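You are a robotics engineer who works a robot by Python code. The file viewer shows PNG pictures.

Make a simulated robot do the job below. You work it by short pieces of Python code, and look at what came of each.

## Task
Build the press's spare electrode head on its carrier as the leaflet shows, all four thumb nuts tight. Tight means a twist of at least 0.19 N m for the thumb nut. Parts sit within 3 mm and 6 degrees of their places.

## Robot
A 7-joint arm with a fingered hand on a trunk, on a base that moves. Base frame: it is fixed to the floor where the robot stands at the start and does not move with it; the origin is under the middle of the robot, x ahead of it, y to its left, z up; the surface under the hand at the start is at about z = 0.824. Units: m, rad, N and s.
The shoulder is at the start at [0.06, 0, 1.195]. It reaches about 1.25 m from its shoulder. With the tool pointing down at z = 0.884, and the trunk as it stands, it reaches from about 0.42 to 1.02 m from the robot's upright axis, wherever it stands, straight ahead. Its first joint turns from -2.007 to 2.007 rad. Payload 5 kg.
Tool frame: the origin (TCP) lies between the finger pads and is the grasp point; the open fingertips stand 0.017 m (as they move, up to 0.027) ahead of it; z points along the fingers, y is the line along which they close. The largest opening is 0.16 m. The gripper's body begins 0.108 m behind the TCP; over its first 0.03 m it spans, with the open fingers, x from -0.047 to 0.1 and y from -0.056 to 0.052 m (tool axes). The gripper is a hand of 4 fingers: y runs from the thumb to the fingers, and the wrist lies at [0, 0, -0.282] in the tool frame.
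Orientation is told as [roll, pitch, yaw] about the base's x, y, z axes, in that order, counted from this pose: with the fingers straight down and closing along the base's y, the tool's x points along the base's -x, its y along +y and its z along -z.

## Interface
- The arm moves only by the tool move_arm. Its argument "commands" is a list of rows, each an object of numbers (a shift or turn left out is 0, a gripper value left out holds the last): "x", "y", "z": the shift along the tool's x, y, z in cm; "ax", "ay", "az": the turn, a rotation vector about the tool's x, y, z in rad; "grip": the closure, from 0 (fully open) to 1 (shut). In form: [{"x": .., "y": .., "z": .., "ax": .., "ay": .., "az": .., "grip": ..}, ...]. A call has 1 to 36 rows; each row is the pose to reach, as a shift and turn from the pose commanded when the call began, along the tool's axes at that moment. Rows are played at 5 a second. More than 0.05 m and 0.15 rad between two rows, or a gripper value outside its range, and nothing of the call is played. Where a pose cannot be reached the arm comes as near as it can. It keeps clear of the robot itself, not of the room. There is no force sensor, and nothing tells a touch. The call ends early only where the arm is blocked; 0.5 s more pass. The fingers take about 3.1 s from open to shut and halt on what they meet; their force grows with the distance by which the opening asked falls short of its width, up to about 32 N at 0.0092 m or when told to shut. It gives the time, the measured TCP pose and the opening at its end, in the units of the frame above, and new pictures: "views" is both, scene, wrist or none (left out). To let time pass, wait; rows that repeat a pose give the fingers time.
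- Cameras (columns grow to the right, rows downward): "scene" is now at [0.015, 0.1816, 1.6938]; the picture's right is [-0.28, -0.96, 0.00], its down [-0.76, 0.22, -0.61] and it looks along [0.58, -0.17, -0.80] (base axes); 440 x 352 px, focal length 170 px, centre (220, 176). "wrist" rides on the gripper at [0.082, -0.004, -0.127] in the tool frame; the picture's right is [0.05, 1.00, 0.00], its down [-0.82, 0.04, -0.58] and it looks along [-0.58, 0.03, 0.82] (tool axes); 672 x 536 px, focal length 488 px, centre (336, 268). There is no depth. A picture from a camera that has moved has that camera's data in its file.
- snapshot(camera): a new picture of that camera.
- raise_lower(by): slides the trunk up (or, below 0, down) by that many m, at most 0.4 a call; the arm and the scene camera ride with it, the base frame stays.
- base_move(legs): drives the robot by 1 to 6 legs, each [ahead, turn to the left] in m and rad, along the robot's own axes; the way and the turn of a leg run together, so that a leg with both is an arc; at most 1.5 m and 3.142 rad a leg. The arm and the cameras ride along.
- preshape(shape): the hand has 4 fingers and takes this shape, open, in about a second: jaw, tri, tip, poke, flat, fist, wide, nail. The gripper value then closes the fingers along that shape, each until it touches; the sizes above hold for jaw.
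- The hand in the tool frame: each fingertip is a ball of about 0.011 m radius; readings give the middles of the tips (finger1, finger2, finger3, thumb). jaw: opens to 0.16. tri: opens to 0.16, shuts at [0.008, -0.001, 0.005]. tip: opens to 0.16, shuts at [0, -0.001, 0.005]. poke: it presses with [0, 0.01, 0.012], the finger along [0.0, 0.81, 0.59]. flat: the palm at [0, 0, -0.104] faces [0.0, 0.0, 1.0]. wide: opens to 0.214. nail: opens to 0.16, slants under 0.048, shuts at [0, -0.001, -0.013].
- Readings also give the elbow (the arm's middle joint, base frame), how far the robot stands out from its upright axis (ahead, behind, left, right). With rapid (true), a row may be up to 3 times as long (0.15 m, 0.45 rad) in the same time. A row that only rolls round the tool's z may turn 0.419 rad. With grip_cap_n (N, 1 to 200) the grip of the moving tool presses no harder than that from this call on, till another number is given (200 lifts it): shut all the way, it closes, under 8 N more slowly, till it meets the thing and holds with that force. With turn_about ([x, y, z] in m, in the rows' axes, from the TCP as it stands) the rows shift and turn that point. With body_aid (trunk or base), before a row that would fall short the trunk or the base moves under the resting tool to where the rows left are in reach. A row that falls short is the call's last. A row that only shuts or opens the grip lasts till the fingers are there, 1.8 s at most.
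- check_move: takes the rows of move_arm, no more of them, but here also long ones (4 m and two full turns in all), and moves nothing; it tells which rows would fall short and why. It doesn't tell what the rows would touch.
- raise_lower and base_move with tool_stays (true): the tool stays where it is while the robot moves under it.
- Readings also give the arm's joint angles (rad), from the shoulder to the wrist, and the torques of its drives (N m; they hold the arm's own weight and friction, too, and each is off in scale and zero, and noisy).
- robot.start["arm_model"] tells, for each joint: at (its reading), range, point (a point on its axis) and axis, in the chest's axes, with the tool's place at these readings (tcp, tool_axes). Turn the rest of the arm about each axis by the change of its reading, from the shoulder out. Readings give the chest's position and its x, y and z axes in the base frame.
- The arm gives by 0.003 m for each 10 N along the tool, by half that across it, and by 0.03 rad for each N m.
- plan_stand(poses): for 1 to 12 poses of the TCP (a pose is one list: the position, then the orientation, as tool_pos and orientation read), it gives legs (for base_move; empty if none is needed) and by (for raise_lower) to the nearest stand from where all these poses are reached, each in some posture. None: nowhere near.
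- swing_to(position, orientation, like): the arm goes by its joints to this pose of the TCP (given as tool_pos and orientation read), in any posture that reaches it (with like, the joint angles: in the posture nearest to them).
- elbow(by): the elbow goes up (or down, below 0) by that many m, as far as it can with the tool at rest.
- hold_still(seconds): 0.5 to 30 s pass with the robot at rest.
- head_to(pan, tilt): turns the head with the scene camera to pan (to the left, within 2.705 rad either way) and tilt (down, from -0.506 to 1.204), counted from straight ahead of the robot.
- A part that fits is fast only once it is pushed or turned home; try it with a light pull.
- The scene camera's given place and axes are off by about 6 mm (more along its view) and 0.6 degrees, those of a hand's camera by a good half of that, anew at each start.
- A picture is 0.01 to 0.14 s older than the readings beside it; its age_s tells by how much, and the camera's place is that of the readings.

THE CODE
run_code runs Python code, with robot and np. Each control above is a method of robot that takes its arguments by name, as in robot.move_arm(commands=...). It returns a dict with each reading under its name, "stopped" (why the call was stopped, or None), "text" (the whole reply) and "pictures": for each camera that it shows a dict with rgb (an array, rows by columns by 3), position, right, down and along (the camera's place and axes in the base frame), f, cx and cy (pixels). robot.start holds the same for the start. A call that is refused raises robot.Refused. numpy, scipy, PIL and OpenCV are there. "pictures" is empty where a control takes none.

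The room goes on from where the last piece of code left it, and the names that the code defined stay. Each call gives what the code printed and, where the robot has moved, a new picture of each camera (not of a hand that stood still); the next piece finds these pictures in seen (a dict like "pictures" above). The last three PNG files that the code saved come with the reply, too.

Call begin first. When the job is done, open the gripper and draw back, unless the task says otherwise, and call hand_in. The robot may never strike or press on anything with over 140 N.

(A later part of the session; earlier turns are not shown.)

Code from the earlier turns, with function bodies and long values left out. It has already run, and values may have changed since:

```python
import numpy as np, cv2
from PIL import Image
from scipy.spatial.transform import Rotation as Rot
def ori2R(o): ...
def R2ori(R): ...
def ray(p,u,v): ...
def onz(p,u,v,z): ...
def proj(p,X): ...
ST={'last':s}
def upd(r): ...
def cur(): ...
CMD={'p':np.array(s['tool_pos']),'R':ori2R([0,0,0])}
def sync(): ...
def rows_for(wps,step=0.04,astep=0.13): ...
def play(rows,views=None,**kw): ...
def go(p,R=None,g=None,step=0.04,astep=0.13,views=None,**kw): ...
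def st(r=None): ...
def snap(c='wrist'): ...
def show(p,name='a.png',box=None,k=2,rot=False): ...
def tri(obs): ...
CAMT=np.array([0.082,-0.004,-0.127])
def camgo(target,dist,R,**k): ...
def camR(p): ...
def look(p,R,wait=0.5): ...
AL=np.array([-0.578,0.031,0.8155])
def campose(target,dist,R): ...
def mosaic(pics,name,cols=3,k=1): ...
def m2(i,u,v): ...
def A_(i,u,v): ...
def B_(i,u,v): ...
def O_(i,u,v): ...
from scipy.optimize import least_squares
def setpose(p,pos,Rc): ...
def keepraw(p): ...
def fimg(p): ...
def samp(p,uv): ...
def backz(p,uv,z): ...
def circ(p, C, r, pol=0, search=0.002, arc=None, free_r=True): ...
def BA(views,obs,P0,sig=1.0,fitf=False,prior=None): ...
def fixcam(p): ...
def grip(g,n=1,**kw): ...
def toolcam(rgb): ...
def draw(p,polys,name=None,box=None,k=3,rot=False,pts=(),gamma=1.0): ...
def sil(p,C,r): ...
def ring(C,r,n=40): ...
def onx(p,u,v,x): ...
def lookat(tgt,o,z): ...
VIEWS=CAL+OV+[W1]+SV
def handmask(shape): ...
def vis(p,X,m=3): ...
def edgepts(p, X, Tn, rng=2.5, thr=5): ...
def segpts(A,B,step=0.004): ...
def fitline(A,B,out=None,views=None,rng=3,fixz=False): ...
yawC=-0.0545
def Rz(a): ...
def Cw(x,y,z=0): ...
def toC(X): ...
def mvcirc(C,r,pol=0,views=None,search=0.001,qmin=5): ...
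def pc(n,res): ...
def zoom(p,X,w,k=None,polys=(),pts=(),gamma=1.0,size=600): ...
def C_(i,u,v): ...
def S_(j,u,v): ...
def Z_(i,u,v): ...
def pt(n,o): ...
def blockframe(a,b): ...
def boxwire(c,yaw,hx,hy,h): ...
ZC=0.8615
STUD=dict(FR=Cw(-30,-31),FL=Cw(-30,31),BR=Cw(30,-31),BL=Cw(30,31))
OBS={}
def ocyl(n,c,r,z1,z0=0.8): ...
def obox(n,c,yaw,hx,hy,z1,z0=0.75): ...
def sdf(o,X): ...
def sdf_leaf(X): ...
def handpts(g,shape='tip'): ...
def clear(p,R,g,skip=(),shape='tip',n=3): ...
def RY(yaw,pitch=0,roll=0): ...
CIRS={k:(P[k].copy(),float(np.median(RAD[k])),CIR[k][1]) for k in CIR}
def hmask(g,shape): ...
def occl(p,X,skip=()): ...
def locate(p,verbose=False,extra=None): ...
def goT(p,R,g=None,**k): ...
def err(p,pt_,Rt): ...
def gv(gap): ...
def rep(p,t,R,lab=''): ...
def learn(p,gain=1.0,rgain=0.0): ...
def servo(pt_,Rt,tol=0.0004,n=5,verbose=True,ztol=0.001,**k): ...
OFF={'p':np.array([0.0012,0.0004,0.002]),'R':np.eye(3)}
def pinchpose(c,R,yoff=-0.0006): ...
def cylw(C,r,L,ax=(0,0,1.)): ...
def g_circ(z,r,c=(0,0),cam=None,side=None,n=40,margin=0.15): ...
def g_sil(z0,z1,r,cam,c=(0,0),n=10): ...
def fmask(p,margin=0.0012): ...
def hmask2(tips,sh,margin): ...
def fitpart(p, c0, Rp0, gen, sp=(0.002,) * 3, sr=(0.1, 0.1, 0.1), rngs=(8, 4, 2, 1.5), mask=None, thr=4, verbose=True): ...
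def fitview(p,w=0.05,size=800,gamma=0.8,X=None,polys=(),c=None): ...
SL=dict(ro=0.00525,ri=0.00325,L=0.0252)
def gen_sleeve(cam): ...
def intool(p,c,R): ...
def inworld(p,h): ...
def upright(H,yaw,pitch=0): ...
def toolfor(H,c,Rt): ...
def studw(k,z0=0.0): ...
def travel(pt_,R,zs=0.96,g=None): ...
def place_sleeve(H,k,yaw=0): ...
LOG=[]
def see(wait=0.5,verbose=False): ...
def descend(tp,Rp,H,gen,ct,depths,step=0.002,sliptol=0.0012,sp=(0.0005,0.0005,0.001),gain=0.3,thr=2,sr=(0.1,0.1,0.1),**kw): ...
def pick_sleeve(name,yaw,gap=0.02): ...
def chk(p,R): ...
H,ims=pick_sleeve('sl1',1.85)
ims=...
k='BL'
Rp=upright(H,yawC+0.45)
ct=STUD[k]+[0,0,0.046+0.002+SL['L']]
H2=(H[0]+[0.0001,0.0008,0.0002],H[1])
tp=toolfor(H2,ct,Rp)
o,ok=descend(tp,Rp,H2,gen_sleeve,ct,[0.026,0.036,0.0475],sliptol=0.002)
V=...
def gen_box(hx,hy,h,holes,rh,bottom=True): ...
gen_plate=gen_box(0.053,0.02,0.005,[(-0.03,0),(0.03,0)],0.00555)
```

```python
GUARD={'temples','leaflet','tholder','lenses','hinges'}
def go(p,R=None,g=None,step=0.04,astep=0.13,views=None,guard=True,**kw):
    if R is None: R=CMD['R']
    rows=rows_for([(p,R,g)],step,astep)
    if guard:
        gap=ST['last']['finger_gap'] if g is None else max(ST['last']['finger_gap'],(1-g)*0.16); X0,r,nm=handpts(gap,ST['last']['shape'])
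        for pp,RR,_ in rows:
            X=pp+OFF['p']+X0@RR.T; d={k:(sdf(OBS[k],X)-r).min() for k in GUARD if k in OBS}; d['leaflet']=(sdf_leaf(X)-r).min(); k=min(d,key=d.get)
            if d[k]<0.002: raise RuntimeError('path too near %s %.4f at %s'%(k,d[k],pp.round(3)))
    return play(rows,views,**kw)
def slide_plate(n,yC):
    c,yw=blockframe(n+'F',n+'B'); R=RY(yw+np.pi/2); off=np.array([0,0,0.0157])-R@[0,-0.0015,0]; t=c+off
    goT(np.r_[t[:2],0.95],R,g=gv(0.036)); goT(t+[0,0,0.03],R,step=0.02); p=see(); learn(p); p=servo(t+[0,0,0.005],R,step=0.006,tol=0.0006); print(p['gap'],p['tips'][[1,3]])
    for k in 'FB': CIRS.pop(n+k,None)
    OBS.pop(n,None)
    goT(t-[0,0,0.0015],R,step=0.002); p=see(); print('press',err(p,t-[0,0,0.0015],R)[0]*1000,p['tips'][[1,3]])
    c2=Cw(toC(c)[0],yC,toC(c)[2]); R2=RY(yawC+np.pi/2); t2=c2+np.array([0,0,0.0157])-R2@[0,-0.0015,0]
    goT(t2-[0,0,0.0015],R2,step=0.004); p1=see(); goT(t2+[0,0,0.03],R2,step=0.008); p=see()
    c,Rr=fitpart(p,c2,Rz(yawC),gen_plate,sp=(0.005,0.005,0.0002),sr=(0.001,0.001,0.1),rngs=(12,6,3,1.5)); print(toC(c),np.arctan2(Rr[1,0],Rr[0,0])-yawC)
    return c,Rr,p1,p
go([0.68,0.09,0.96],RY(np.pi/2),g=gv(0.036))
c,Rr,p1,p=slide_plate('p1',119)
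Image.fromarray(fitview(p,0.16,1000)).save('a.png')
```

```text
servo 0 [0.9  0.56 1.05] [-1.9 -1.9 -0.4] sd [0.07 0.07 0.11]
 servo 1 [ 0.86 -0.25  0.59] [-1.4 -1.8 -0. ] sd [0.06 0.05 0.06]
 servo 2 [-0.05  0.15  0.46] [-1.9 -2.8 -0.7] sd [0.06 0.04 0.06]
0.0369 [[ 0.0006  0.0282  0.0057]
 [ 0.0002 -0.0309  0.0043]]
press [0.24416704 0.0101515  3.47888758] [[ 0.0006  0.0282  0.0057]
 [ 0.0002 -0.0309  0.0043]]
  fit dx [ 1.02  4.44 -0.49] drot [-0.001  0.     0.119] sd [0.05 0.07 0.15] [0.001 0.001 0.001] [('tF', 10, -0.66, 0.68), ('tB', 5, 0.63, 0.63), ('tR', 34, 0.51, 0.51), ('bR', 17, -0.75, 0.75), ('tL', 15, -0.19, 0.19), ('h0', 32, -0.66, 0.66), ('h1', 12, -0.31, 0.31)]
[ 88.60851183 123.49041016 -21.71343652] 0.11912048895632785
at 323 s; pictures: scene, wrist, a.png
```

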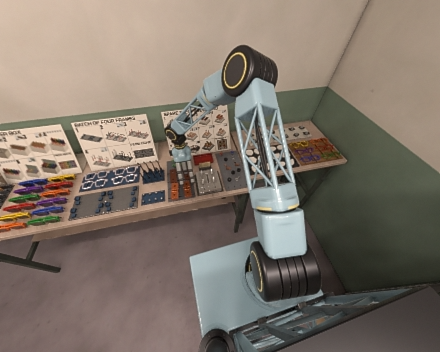

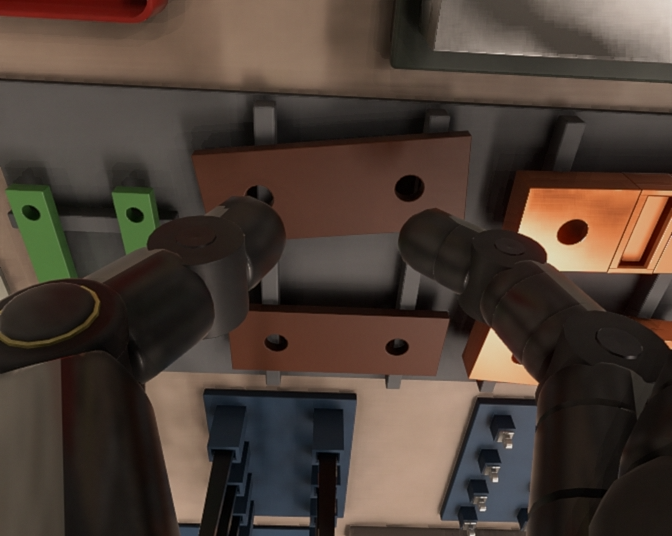

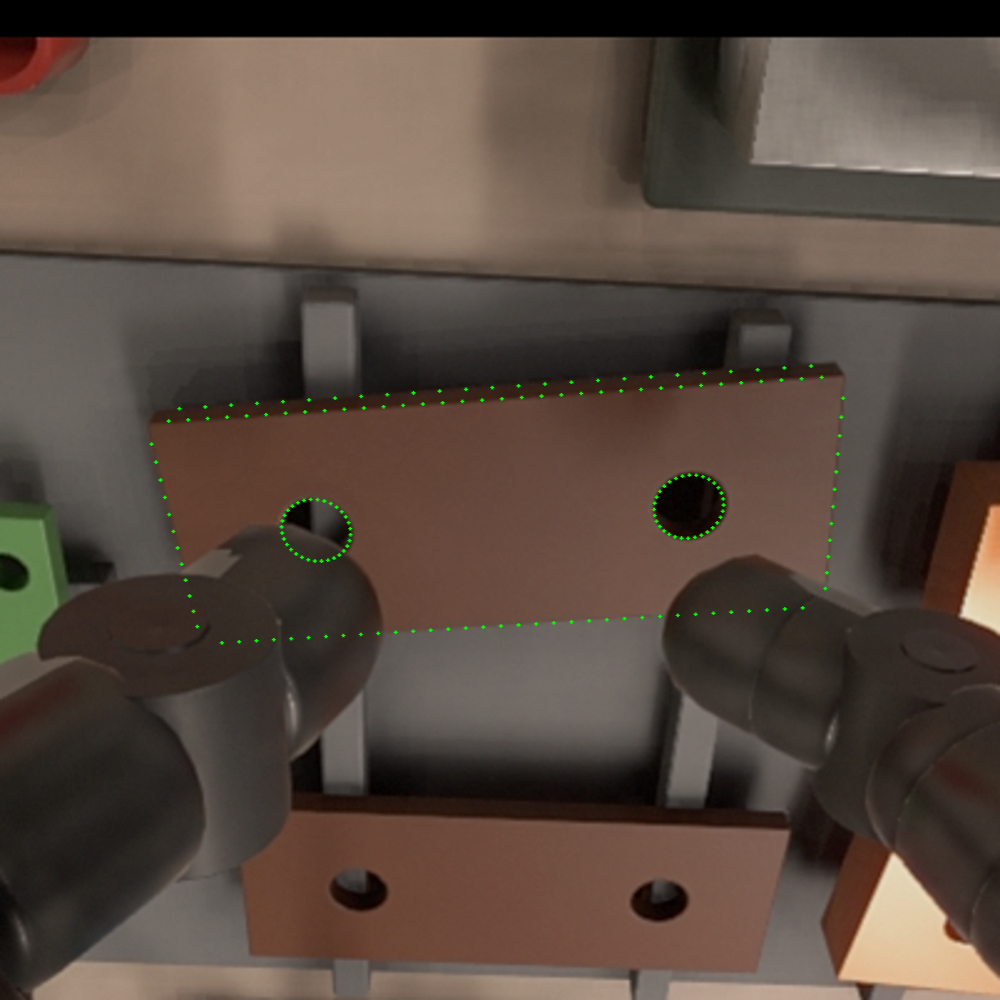

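```python
c,Rr=fitpart(p,c,Rr,gen_plate,sp=(0.005,0.005,0.001),sr=(0.002,0.002,0.1),rngs=(3,2,1.5)); print(toC(c),np.arctan2(Rr[1,0],Rr[0,0])-yawC)
def yawof(R): return np.arctan2(R[1,0],R[0,0])
cP=np.r_[c[:2],0.8403]; yP=yawof(Rr)
PIN=np.array([0,-0.0003,0.0057])   # pinch centre in my tool frame
def rollR(yaw,roll,pitch=0): return RY(yaw,pitch)@Rot.from_rotvec([roll,0,0]).as_matrix()
Rg=rollR(yP,-0.026); print((Rg@[0,0.03,0.006])[2],(Rg@[0,-0.033,0.004])[2])
gp=cP-[0,0,0.0015]-Rg@PIN
print(clear(gp,Rg,0.052,n=5))
go(np.r_[CMD['p'][:2],0.95],step=0.02); goT(np.r_[gp[:2],0.95],Rg,g=gv(0.052)); goT(gp+[0,0,0.04],Rg,step=0.02); p=see(0.5,True); learn(p)
c,Rr=fitpart(p,cP,Rz(yP),gen_plate,sp=(0.002,0.002,0.001),sr=(0.002,0.002,0.1),rngs=(3,2,1.5)); print(toC(c),yawof(Rr)-yawC)
Image.fromarray(fitview(p,0.16,1000)).save('a.png')
```

```text
fit dx [-0.05  0.47 -0.9 ] drot [-0.001 -0.     0.002] sd [0.04 0.07 0.15] [0.002 0.002 0.001] [('tF', 10, -0.09, 0.23), ('tB', 5, -0.13, 0.13), ('tR', 34, 0.12, 0.14), ('bR', 16, -1.03, 1.03), ('tL', 15, -0.07, 0.14), ('h0', 28, -0.59, 0.59), ('h1', 12, -0.45, 0.45)]
[ 88.5328386  123.9531113  -22.61112703] 0.12144496353958303
-0.005218059991271129 -0.004856551411428276
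[(-2.0, 'tholder', 'f3'), (1.0, 'table', 'thumb'), (5.9, 'p2', 'finger'), (8.0, 'temples', 'f3'), (12.4, 'railC', 'finger')]
  loc dx [-0.24 -0.05  0.03  0.69  0.02  0.14] sd [0.05 0.07 0.09] [('cB2', 10, 0.04), ('mLR', 36, -0.05), ('mLB', 14, -0.24), ('mLL', 23, -0.0), ('p2F', [0.03, -0.05]), ('g1R', [0.02, 0.01]), ('g1L', [0.01, 0.09]), ('g2R', [-0.03, 0.07]), ('g2L', [-0.07, 0.04])]
  fit dx [ 0.37 -0.73 -0.77] drot [-0.    -0.001  0.001] sd [0.1  0.03 0.18] [0.002 0.002 0.001] [('tB', 12, 0.1, 0.14), ('tR', 33, 0.06, 0.32), ('tL', 34, -0.1, 0.16), ('h0', 32, -0.6, 0.6), ('h1', 32, -0.27, 0.27)]
[ 88.94278297 123.24313542 -21.97213181] 0.1221829699475972
at 329 s; pictures: scene, wrist, a.png
```

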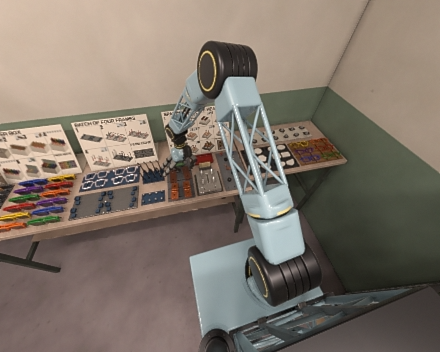

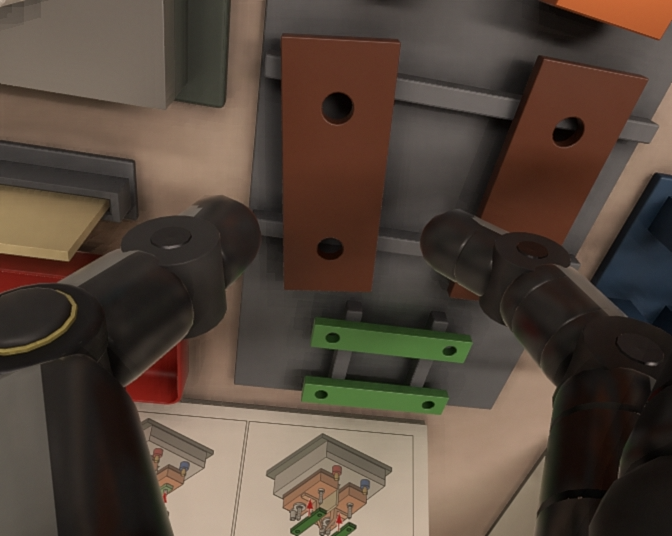

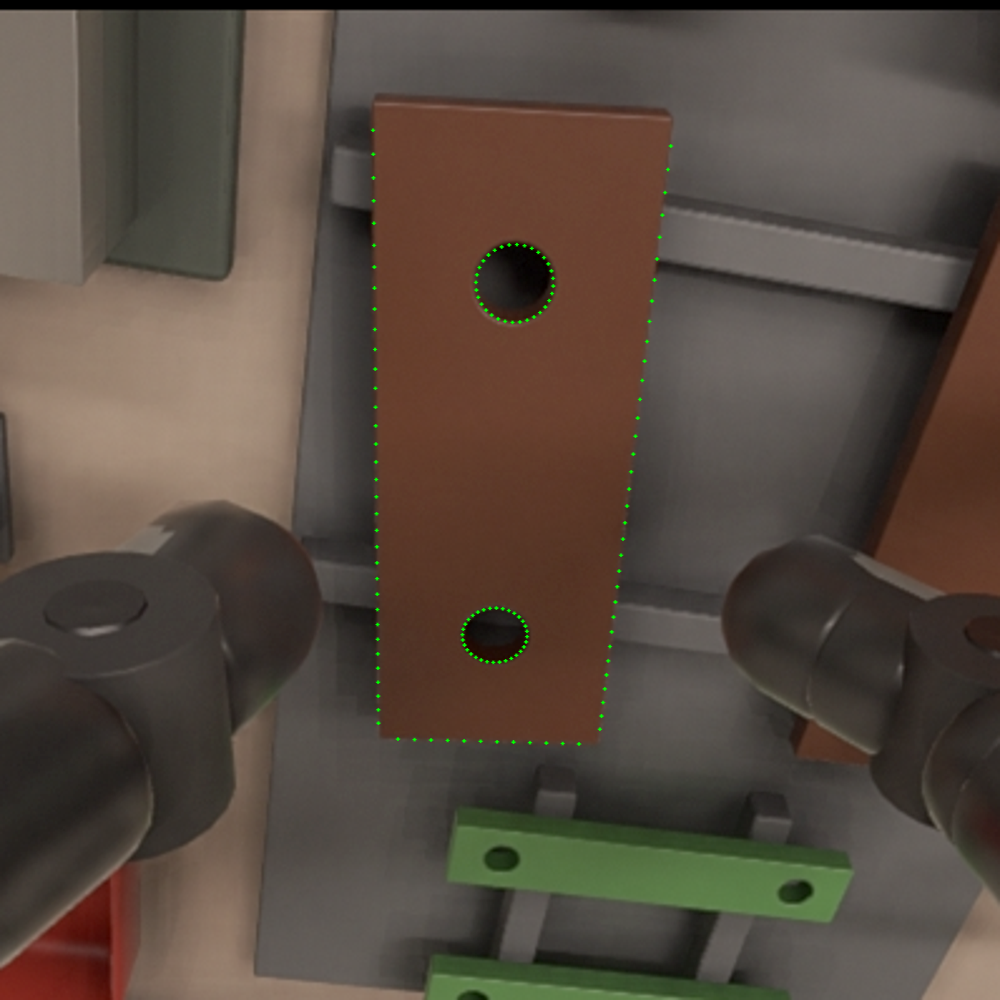

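```python
def fitdims(c,R,mk,d0,views,mask=None,thr=4):
    d=np.array(d0,float)
    for rng in (2.5,1.5):
        M=[]
        for p in views:
            cam=R.T@(p['position']-c); G=mk(*d)(cam); dG=[]
            for j in range(len(d)):
                dd=d.copy(); dd[j]+=1e-6; dG.append(mk(*dd)(cam))
            for k,(X,T) in G.items():
                if len(X)==0 or any(k not in g or len(g[k][0])!=len(X) for g in dG): continue
                Xw=c+X@R.T; v=vis(p,Xw,4)
                if v.sum()<3: continue
                uv,n,gm,ok=edgepts(p,Xw,T@R.T,rng,thr); ok&=v
                e=((proj(p,Xw)-uv)*n).sum(1); J=np.stack([((proj(p,c+g[k][0]@R.T)-proj(p,Xw))*n).sum(1)/1e-6 for g in dG],1); M.append((e[ok],J[ok]))
        e=np.concatenate([m[0] for m in M]);J=np.concatenate([m[1] for m in M])
        o=least_squares(lambda x:np.r_[e+J@x,x/0.002],np.zeros(len(d)),loss='cauchy',f_scale=0.3,x_scale=1e-3); d=d+o.x
    return d
mkb=lambda hx,hy,h,rh: gen_box(hx,hy,h,[(-0.03,0),(0.03,0)],rh)
DIM={}
for n,(a,b,d0) in dict(plate=('p1F','p1B',(.053,.02,.005,.0056)),block=('b1F','b1B',(.052,.019,.015,.0056)),strap=('g1R','g1L',(.04,.008,.005,.0033))).items():
    c_,yw=blockframe(a,b); DIM[n]=fitdims(c_,Rz(yw),mkb,d0,[q for q in VIEWS if np.linalg.norm(q['position']-c_)<0.36]); print(n,DIM[n]*1000)
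print(fitdims(np.r_[c[:2],0.8403],Rr,mkb,DIM['plate'],[p])*1000)
obox('tholder',Cw(113,340),yawC,0.043,0.082,0.832); obox('post1',Cw(85,340),yawC,0.008,0.07,0.858); obox('post2',Cw(141,340),yawC,0.008,0.07,0.858); GUARD|={'post1','post2'}
obox('hinges',Cw(-42,340),yawC,0.034,0.072,0.842)
gen_plate=mkb(*DIM['plate']);gen_block=mkb(*DIM['block']);gen_strap=mkb(*DIM['strap'])
c,Rr=fitpart(p,cP,Rz(yP),gen_plate,sp=(0.002,0.002,0.001),sr=(0.002,0.002,0.1),rngs=(3,2,1.5)); print(toC(c),yawof(Rr)-yawC)
cP=np.r_[c[:2],0.8403]; yP=yawof(Rr); Rg=rollR(yP,-0.03); gp=cP-[0,0,0.001]-Rg@PIN; print(clear(gp,Rg,0.052,n=5))
```

```text
plate [52.83977155 19.89910313  5.64638079  5.61853606]
block [51.91371906 18.95333131 15.69239964  5.65055962]
strap [39.91031254  7.47506832  5.37582756  3.26961618]
[52.30554256 19.85389796  5.64638079  5.75477365]
  fit dx [ 0.07 -0.75 -0.23] drot [ 0.    -0.001  0.002] sd [0.09 0.03 0.17] [0.002 0.002 0.001] [('tB', 11, 0.08, 0.17), ('tR', 32, 0.06, 0.29), ('tL', 33, -0.09, 0.18), ('h0', 32, -0.37, 0.37), ('h1', 32, -0.08, 0.15)]
[ 88.64406724 123.21260953 -21.42621936] 0.1234136371533846
[(1.3, 'table', 'thumb'), (7.0, 'p2', 'finger'), (8.8, 'temples', 'f3'), (11.4, 'post1', 'f3'), (12.6, 'railC', 'finger')]
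at 329 s; pictures: none, as the robot has not moved
```

```python
gp=cP-[0,0,0.0012]-Rg@PIN
goT(gp+[0,0,0.015],Rg,step=0.008); p=see(); learn(p,0.7); p0=servo(gp+[0,0,0.0005],Rg,step=0.004,tol=0.0007); goT(gp,Rg)
grip(1.0,2,grip_cap_n=12); p1=see(); print(p1['gap'],p1['tips'][[1,3]])
c,R=fitpart(p1,cP,Rz(yP),gen_plate,sp=(0.003,)*3,rngs=(8,4,2,1.5)); print(toC(c),R[:,2]); H=intool(p1,c,R)
goT(gp+[0,0,0.012],Rg,step=0.004); p=see(); c,R=fitpart(p,*inworld(p,H),gen_plate,sp=(0.003,)*3,rngs=(8,4,2,1.5)); H=intool(p,c,R); print(toC(c),R[:,2],H[0]*1000,p['gap'])
mosaic([fitview(q,0.15,900) for q in (p1,p)],'a.png',cols=2)
```

```text
servo 0 [ 0.22 -0.01 -1.31] [ 1.8 -1.2  1.2] sd [0.05 0.05 0.07]
 servo 1 [ 0.02  0.1  -0.24] [ 1.6 -0.7  1.2] sd [0.05 0.05 0.07]
0.0376 [[ 0.0001  0.0276  0.0057]
 [-0.0003 -0.0307  0.0025]]
  fit dx [-0.03  1.1   1.09] drot [ 0.026 -0.001  0.001] sd [0.09 0.03 0.15] [0.006 0.002 0.001] [('tB', 11, 0.1, 0.13), ('tR', 27, 0.04, 0.34), ('tL', 25, -0.01, 0.18), ('h0', 32, -0.52, 0.52), ('h1', 32, -0.12, 0.13)]
[ 88.5525805  124.30520907 -20.11244872] [-9.69311774e-04 -2.58417143e-02  9.99665577e-01]
  fit dx [ 0.05  0.11 -0.27] drot [-0.004 -0.006 -0.001] sd [0.09 0.03 0.16] [0.007 0.002 0.001] [('tB', 11, 0.07, 0.14), ('tR', 27, -0.03, 0.43), ('tL', 25, -0.05, 0.18), ('h0', 31, -0.91, 0.91), ('h1', 32, -0.13, 0.16)]
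[ 88.05910798 124.07529733  -8.86311488] [-0.00643597 -0.01566306  0.99985661] [0.16064684 1.09258613 4.40498846] 0.0376
at 337 s; pictures: scene, wrist, a.png
```

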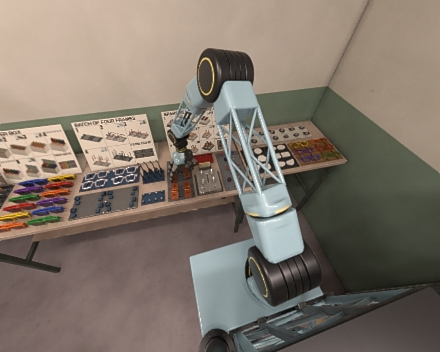

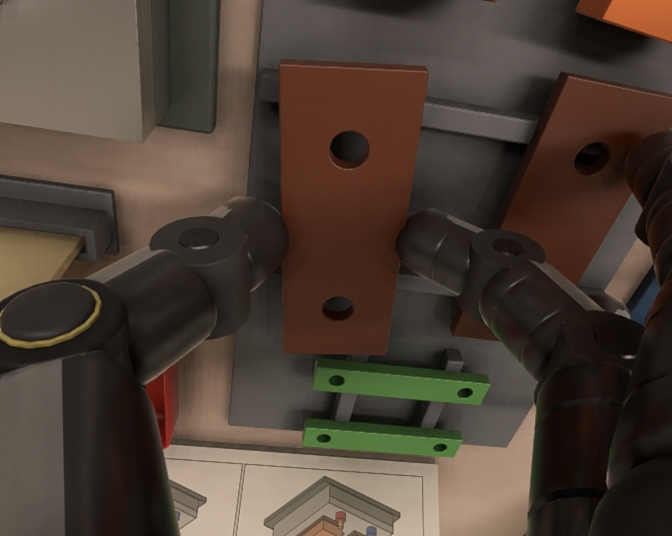

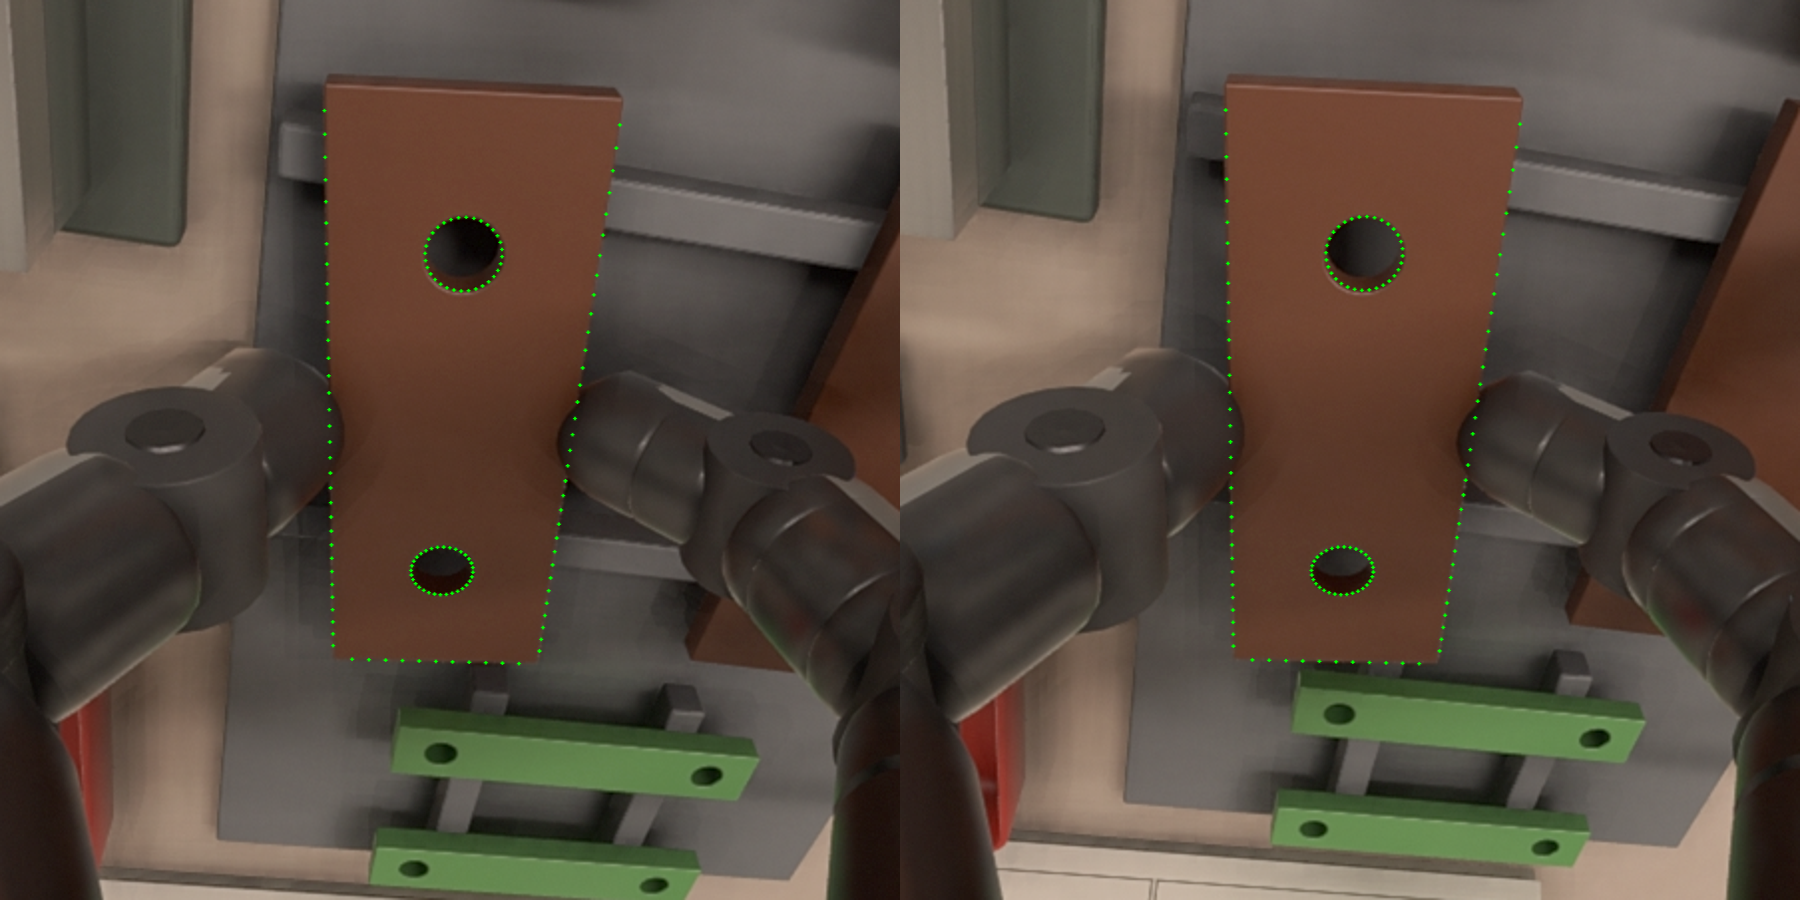

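```python
HELD={'pts':None}
def boxpts(hx,hy,h,m=0.002): return np.array([[sx*(hx+m),sy*(hy+m),z] for sx in(-1,1) for sy in(-1,1) for z in(m,-h-m)])
def sethold(H,pts): HELD['pts']=None if H is None else H[0]+pts@H[1].T
def see(wait=0.5,verbose=False):
    r=upd(robot.hold_still(seconds=wait)) if wait else ST['last']
    p=snap(); p['cp']=CMD['p'].copy(); p['cR']=CMD['R'].copy(); p['gap']=r['finger_gap']; p['tips']=np.array(r['fingertips']); p['rd']=r
    p['mask']=hmask(r['finger_gap'],r['shape'])
    if HELD['pts'] is not None: cv2.fillConvexPoly(p['mask'],cv2.convexHull(proj(toolcam(None),HELD['pts']).astype(np.int32)),1)
    locate(p,verbose); ST['pic']=p; LOG.append(p)
    if len(LOG)>40: LOG[-41].pop('fi',None)
    return p
def partpose(H,c,R):
    Rt=R@H[1].T; return np.array(c)-Rt@H[0],Rt
def refit(p,H,gen,verbose=True,**k):
    kk=dict(sp=(0.002,)*3,rngs=(5,3,2,1.5)); kk.update(k)
    c,R=fitpart(p,*inworld(p,H),gen,verbose=verbose,**kk); return intool(p,c,R),c,R
sethold(H,boxpts(.053,.02,.006))
goT(gp+[0,-0.012,0.04],Rg,step=0.015); goT(gp+[0,-0.02,0.105],Rg,step=0.025)
ct=Cw(0,-31,54); tp,Rp=partpose(H,ct,Rz(yawC)); print(clear(tp-[0,0,0.0395],Rp,0.05))
goT(tp+[0,0,0.025],Rp,step=0.025); goT(tp+[0,0,0.005],Rp,step=0.007); p=see(0.5,True); learn(p,1,1)
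H,c,R=refit(p,H,gen_plate); tp,Rp=partpose(H,ct,Rz(yawC)); p=servo(tp,Rp,tol=0.0006,step=0.004); H,c,R=refit(p,H,gen_plate); print(toC(c),R[:,2],yawof(R)-yawC)
o,ok=descend(tp,Rp,H,gen_plate,ct,[0.008,0.016,0.021],sp=(0.002,)*3,thr=4)
mosaic([fitview(q,0.15,900,polys=[(ring(STUD[k]+[0,0,SL['L']],0.00525),(255,0,0)) for k in ('FR','BR')]) for q in (p,o[-1])],'a.png',cols=2)
```

```text
[(2.3, 'carrier', 'thumb'), (13.6, 'studBL', 'finger'), (14.0, 'slvBL', 'finger')]
  loc dx [-0.85 -0.28 -0.03  0.53 -0.72 -0.33] sd [0.11 0.07 0.09] [('cR', 18, 0.09), ('cL', 24, 0.13), ('mRB', 8, -0.16), ('mLB', 5, -0.12), ('n1', [-0.03, 0.0]), ('n2', [0.04, -0.06])]
  fit dx [ 0.02 -0.07  0.43] drot [-0.026  0.012  0.001] sd [0.09 0.03 0.15] [0.008 0.002 0.001] [('tB', 11, -0.09, 0.21), ('tR', 27, 0.04, 0.1), ('tL', 25, -0.02, 0.11), ('h0', 32, -0.51, 0.51), ('h1', 30, -0.25, 0.41)]
 servo 0 [-0.07 -0.35 -0.94] [ 4.9 -4.5 -4.2] sd [0.1  0.07 0.07]
  fit dx [ 0.1  -0.02 -0.23] drot [ 0.021 -0.002  0.   ] sd [0.1  0.03 0.16] [0.008 0.002 0.001] [('tB', 10, 0.06, 0.16), ('tR', 27, 0.01, 0.1), ('tL', 25, -0.09, 0.21), ('h0', 30, -0.48, 0.48), ('h1', 31, -0.29, 0.43)]
[  0.07429776 -31.3463421   52.83338602] [-0.00607072 -0.02576552  0.99964958] -0.00424306854679888
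 d 8.0 tool err [-0.02 -0.77 -0.68] rd [ 0.7 -1.5 -0.6] slip [-0.01 -0.03  0.03] part err [ 0.11 -0.8  -0.93] axis [-0.007 -0.031] yaw -0.004 gap 0.0376
 d 16.0 tool err [-0.23 -0.26  0.22] rd [-0.2 -1.5 -1.7] slip [ 1.31  0.18 -2.07] part err [-1.42 -0.1   2.06] axis [ 0.01  -0.035] yaw -0.006 gap 0.0376
 HALT
at 347 s; pictures: scene, wrist, a.png
```

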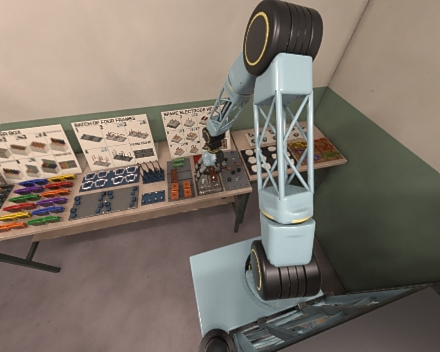

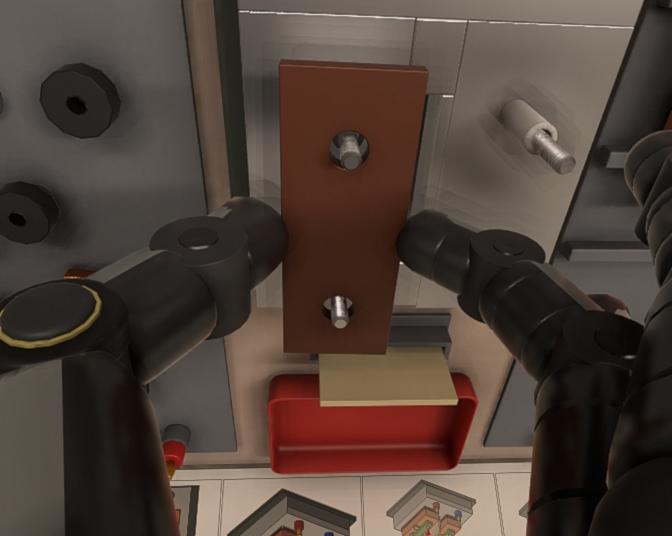

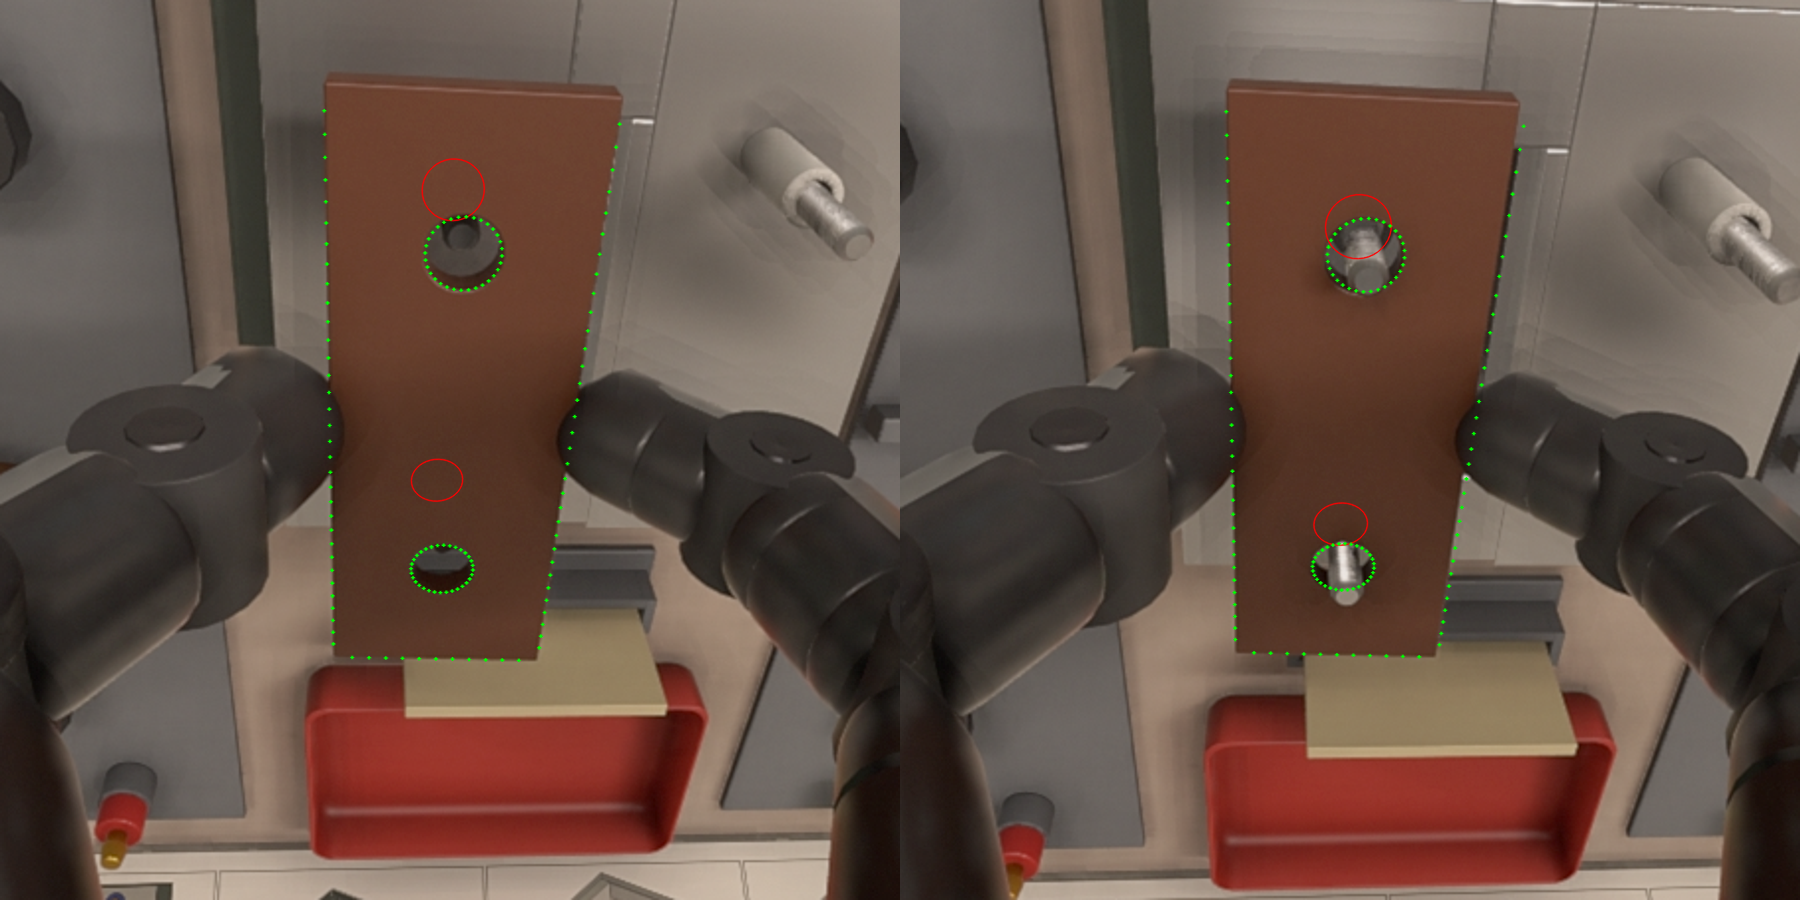

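```python
def inliers(p,c,R,gen,thr=4,mask=None):
    q=dict(p); q['mask']=fmask(p) if mask is None else mask; G=gen(R.T@(p['position']-c)); X=np.concatenate([g[0] for g in G.values()]); T=np.concatenate([g[1] for g in G.values()]); Xw=c+X@R.T; v=vis(q,Xw,4)
    uv,n,gm,ok=edgepts(q,Xw[v],T[v]@R.T,1.5,thr); e=((proj(p,Xw[v])-uv)*n).sum(1); return float((np.exp(-(e/0.6)**2)*ok).sum()/v.sum())
def fitbest(p,c0,Rp0,gen,sets=((1.5,1.5),(3,2,1.5),(6,3,2,1.5),(12,6,3,1.5)),verbose=False,**k):
    best=None
    for i,rn in enumerate(sets):
        try: c,R=fitpart(p,c0,Rp0,gen,rngs=rn,verbose=False,**k)
        except ValueError: continue
        s_=inliers(p,c,R,gen,k.get('thr',4),k.get('mask'))-0.02*i
        if best is None or s_>best[0]: best=(s_,c,R)
    p['fit']=(best[1],best[2],gen); p['score']=best[0]
    if verbose: print('  score',round(best[0],2),'C',toC(best[1]).round(2),'axis',best[2][:2,2].round(3),'yaw',round(yawof(best[2])-yawC,3))
    return best[1],best[2]
def refit(p,H,gen,verbose=True,**k):
    kk=dict(sp=(0.002,)*3); kk.update(k)
    c,R=fitbest(p,*inworld(p,H),gen,verbose=verbose,**kk); return intool(p,c,R),c,R
def descend(tp,Rp,H,gen,ct,depths,step=0.002,sliptol=0.0012,rottol=0.05,gain=0.3,**kw):
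    out=[]
    for d in depths:
        t=tp-[0,0,d]; goT(t,Rp,step=step); p=see(); e,a=err(p,t,Rp)
        h,c,R=refit(p,H,gen,verbose=False,**kw); slip=h[0]-H[0]; rs=np.linalg.norm(h[1][:,2]-H[1][:,2])
        print(' d',round(d*1000,1),'tool err',(e*1000).round(2),'slip',(slip*1000).round(2),round(rs,3),'part C',toC(c).round(2),'axis',R[:2,2].round(3),'yaw',round(yawof(R)-yawC,3),'gap',p['gap'],'sc',round(p['score'],2)); out.append(p)
        if np.linalg.norm(slip)>sliptol or rs>rottol or e[2]>0.0015: print(' HALT'); return out,False
        learn(p,gain)
    return out,True
def gen_slvtop(cam): return dict(to=g_circ(0,SL['ro'],n=60),bo=g_circ(-SL['L'],SL['ro'],cam=cam,side='near',n=48),sil=g_sil(-SL['L']+0.001,-0.002,SL['ro'],cam))
SLV={}
for k in STUD:
    r_=[toC(fitpart(q,STUD[k]+[0,0,SL['L']],np.eye(3),gen_slvtop,sp=(0.001,0.001,1e-5),sr=(1e-5,)*3,rngs=(2.5,1.5),thr=2,verbose=False)[0]) for q in V]; print(k,np.round(r_,2)); SLV[k]=np.mean(r_,0)
p=see(); H,c,R=refit(p,H,gen_plate)
```

```text
FR [[-30.03 -30.58  25.2 ]
 [-29.26 -30.54  25.2 ]]
FL [[-30.26  31.8   25.2 ]
 [-30.37  31.32  25.2 ]]
BR [[ 30.35 -31.68  25.2 ]
 [ 30.35 -31.5   25.2 ]]
BL [[30.42 31.32 25.2 ]
 [30.72 31.29 25.2 ]]
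  score 0.62 C [ -0.28 -31.29  37.98] axis [-0.009 -0.033] yaw -0.005
at 348 s; pictures: scene, wrist
```

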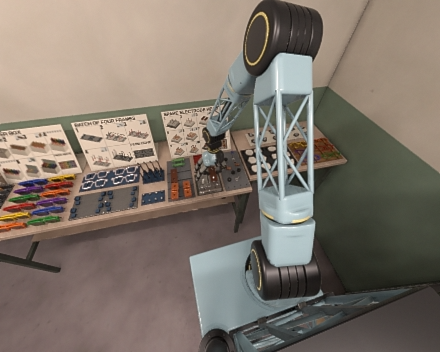

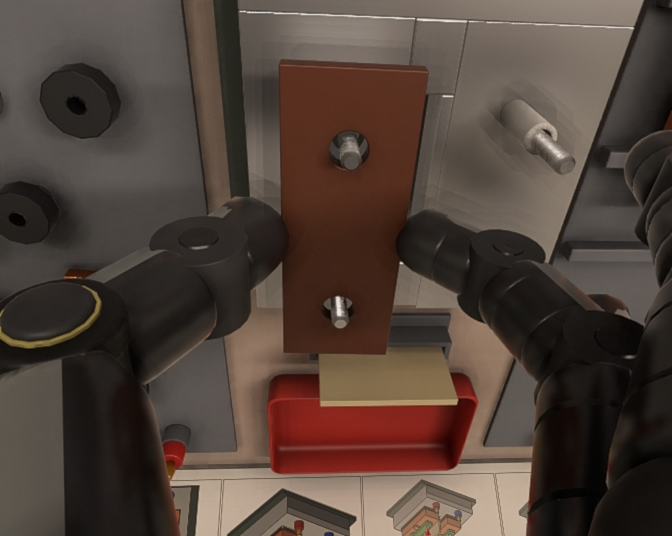

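```python
ct=Cw(0.25,-31.05,54); Rw=Rz(yawC-0.016); tp,Rp=partpose(H,ct,Rw)
p=servo(tp-[0,0,0.0215],Rp,tol=0.00035,step=0.002,ztol=0.0008); H,c,R=refit(p,H,gen_plate)
o,ok=descend(tp,Rp,H,gen_plate,ct,[0.0235,0.026,0.030,0.039],step=0.0015)
mosaic([fitview(q,0.15,900,polys=[(ring(STUD[k]+[0,0,SL['L']],0.00525),(255,0,0)) for k in ('FR','BR')]) for q in (p,o[-1])],'a.png',cols=2)
```

```text
servo 0 [ 0.59 -0.65 -0.32] [ 5.7 -0.3 -6.7] sd [0.07 0.06 0.06]
 servo 1 [ 0.62 -0.65 -0.33] [ 5.6 -0.3 -6.6] sd [0.07 0.06 0.06]
 servo 2 [-0.08  0.73  0.43] [ 5.4 -1.8 -5.9] sd [0.07 0.06 0.06]
 servo 3 [-1.02 -0.04  0.02] [ 6.4 -0.9 -6.9] sd [0.07 0.06 0.06]
 servo 4 [ 0.04 -0.14 -0.36] [ 5.6 -0.9 -6.1] sd [0.07 0.06 0.06]
  score 0.52 C [  0.26 -31.11  32.19] axis [0.003 0.009] yaw -0.022
 d 23.5 tool err [-0.41  0.47 -0.62] slip [-0.03 -0.03  0.18] 0.017 part C [ -0.19 -30.55  29.75] axis [-0.005 -0.006] yaw -0.023 gap 0.0376 sc 0.56
 d 26.0 tool err [-0.16  0.57 -0.13] slip [-0.12 -0.04  0.31] 0.02 part C [  0.14 -30.45  27.61] axis [-0.006 -0.008] yaw -0.024 gap 0.0376 sc 0.63
 d 30.0 tool err [-0.19 -0.42 -0.76] slip [-0.22 -0.    0.49] 0.017 part C [  0.27 -31.39  22.79] axis [-0.007 -0.004] yaw -0.024 gap 0.0376 sc 0.62
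 d 39.0 tool err [ 0.04 -0.95  0.11] slip [ 0.02 -0.    0.18] 0.006 part C [  0.28 -31.91  14.98] axis [-0.001  0.005] yaw -0.023 gap 0.0376 sc 0.59
at 359 s; pictures: scene, wrist, a.png
```

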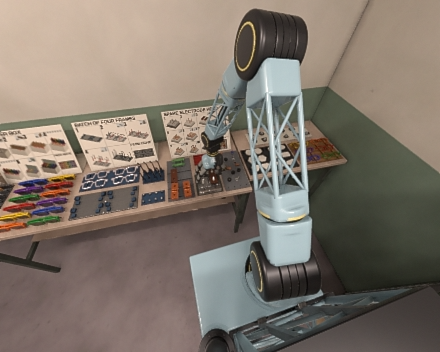

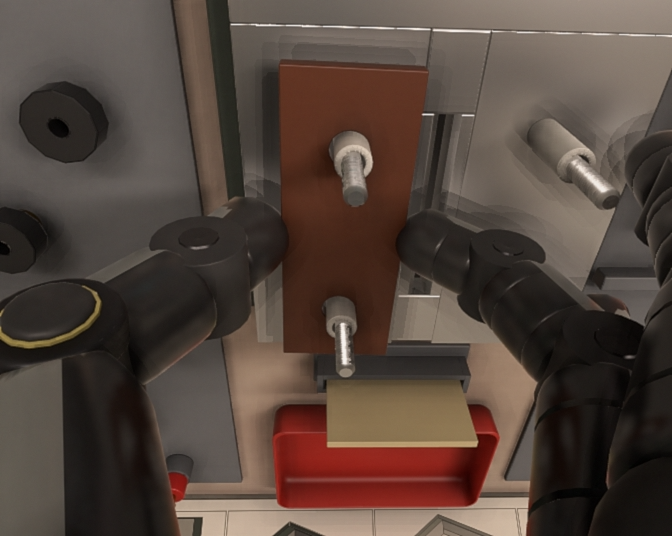

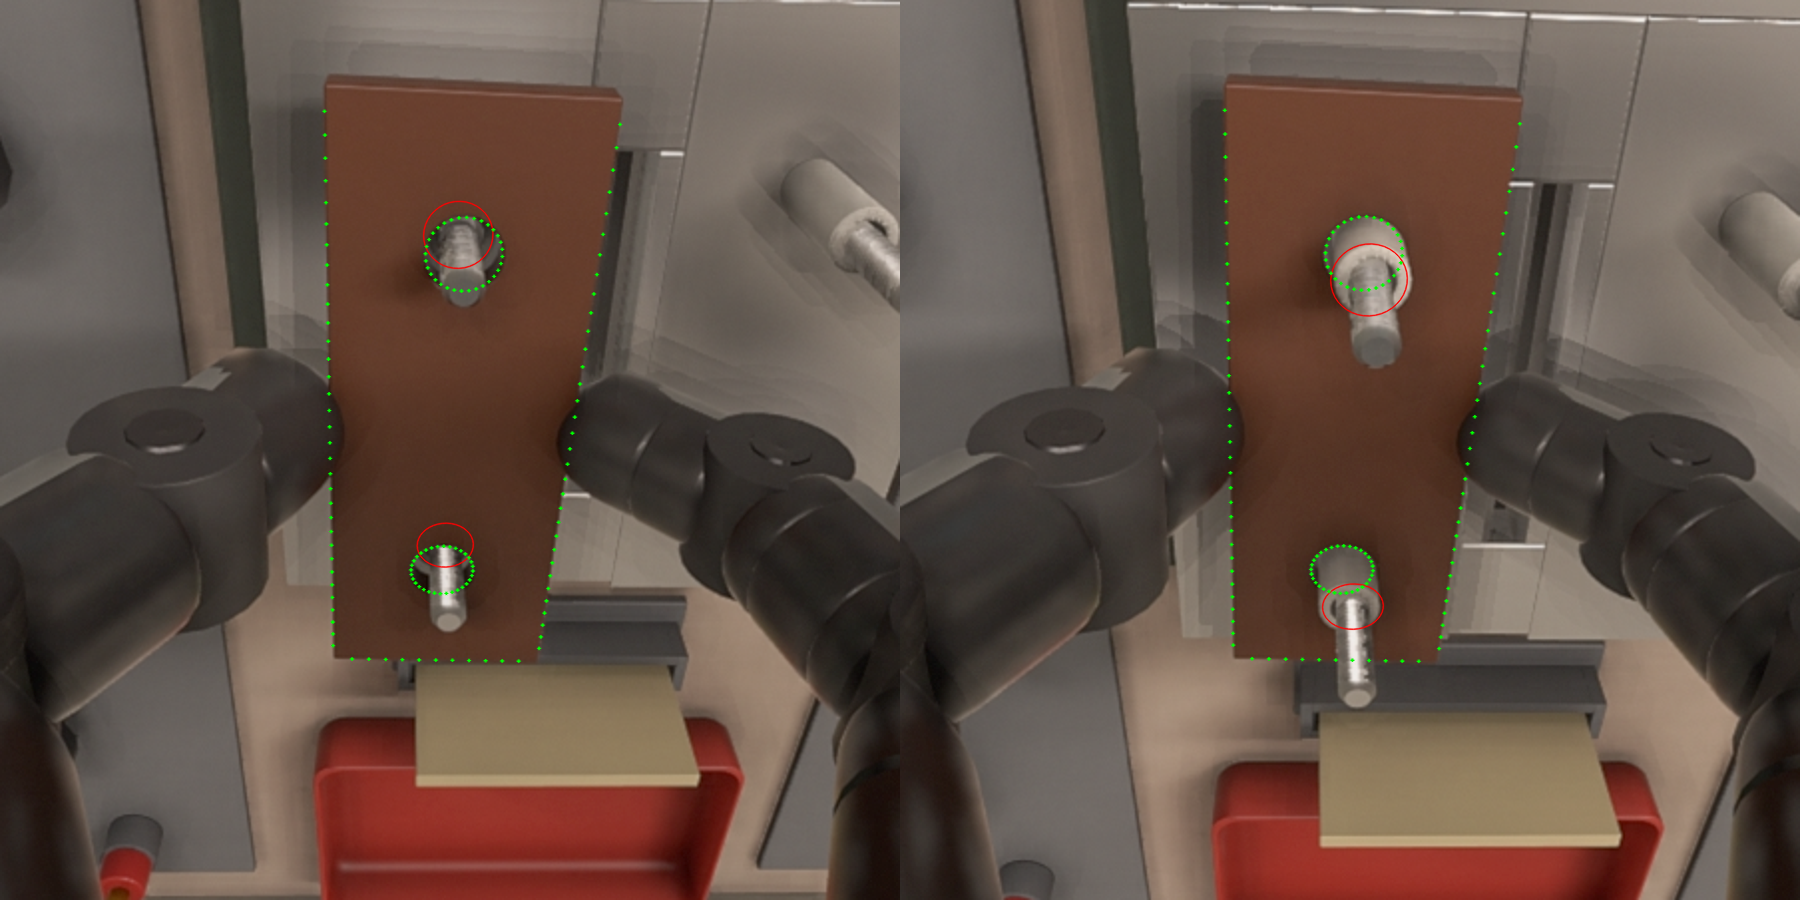

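```python
goT(tp-[0,0,0.040],Rp,step=0.002); grip(gv(0.048),1); sethold(None,None); goT(tp+[0,0,0.005],Rp,step=0.01); p=see()
c,R=fitbest(p,Cw(0,-31,6),Rz(yawC),gen_plate,verbose=True,sp=(0.002,)*3); imA=fitview(p,0.15,900)
obox('plR',Cw(0,-31),yawC,0.053,0.02,ZC+0.006)
def slide_plate(c,yw,yC,press=0.0012):
    R=RY(yw+np.pi/2)@Rot.from_rotvec([-0.01,0,0]).as_matrix(); t=c+np.array([0,0,0.0177])-R@[0,-0.0015,0]
    goT(np.r_[t[:2],0.95],R,g=gv(0.036)); goT(t+[0,0,0.03],R,step=0.02); p=see(); learn(p); p=servo(t+[0,0,0.004],R,step=0.006,tol=0.0008,n=3)
    goT(t-[0,0,press],R,step=0.002); p=see(); print('press',err(p,t-[0,0,press],R)[0]*1000,p['tips'][[1,3]])
    c2=Cw(86,yC,toC(c)[2]); R2=RY(yawC+np.pi/2+0.02)@Rot.from_rotvec([-0.01,0,0]).as_matrix(); t2=c2+np.array([0,0,0.0177])-R2@[0,-0.0015,0]
    for f in (0.33,0.66,1):
        Rf=Rot.from_rotvec(Rot.from_matrix(R2@R.T).as_rotvec()*f).as_matrix()@R
        goT(t+(t2-t)*f-[0,0,press],Rf,step=0.004); p1=see(); cc,Rr=fitbest(p1,c+(c2-c)*f,Rz(yw+(yawC+0.02-yw)*f),gen_plate,sp=(0.005,0.005,0.0002),sr=(0.001,0.001,0.1),verbose=True)
        if np.linalg.norm(cc-(c+(c2-c)*f))>0.008 or p1['score']<0.3: break
    go(CMD['p']+[0,0,0.03],step=0.008); p=see()
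    c,Rr=fitbest(p,cc,Rr,gen_plate,sp=(0.005,0.005,0.0002),sr=(0.001,0.001,0.1),verbose=True)
    return c,Rr,p1,p
go(np.r_[CMD['p'][:2],0.96]); go([0.68,0.09,0.96],RY(np.pi/2),g=gv(0.036))
c,yw=blockframe('p2F','p2B'); c[2]=0.8403; CIRS.pop('p2F');CIRS.pop('p2B');OBS.pop('p2')
c,Rr,p1,p=slide_plate(c,yw,121,press=0.0018)
mosaic([imA,fitview(p,0.16,900)],'a.png',cols=2)
```

```text
score 0.62 C [  0.84 -30.56   5.82] axis [-0.    -0.045] yaw -0.016
 servo 0 [ 1.05 -0.36  1.16] [ 1.8 -6.5  0.3] sd [0.06 0.05 0.06]
 servo 1 [ 0.21  0.07 -0.06] [ 0.8 -5.9  0.4] sd [0.06 0.05 0.06]
press [ 0.19980694 -0.21151015  2.11021224] [[ 0.0005  0.0286  0.0065]
 [ 0.0002 -0.0304  0.0034]]
  score 0.75 C [ 84.61 177.75 -21.42] axis [0. 0.] yaw -0.016
  score 0.71 C [ 84.71 150.94 -21.36] axis [-0.  0.] yaw -0.048
  score 0.66 C [ 85.87 121.95 -21.45] axis [-0.  0.] yaw -0.063
  score 0.68 C [ 85.8  121.85 -21.49] axis [-0.     0.001] yaw -0.068
at 384 s; pictures: scene, wrist, a.png
```

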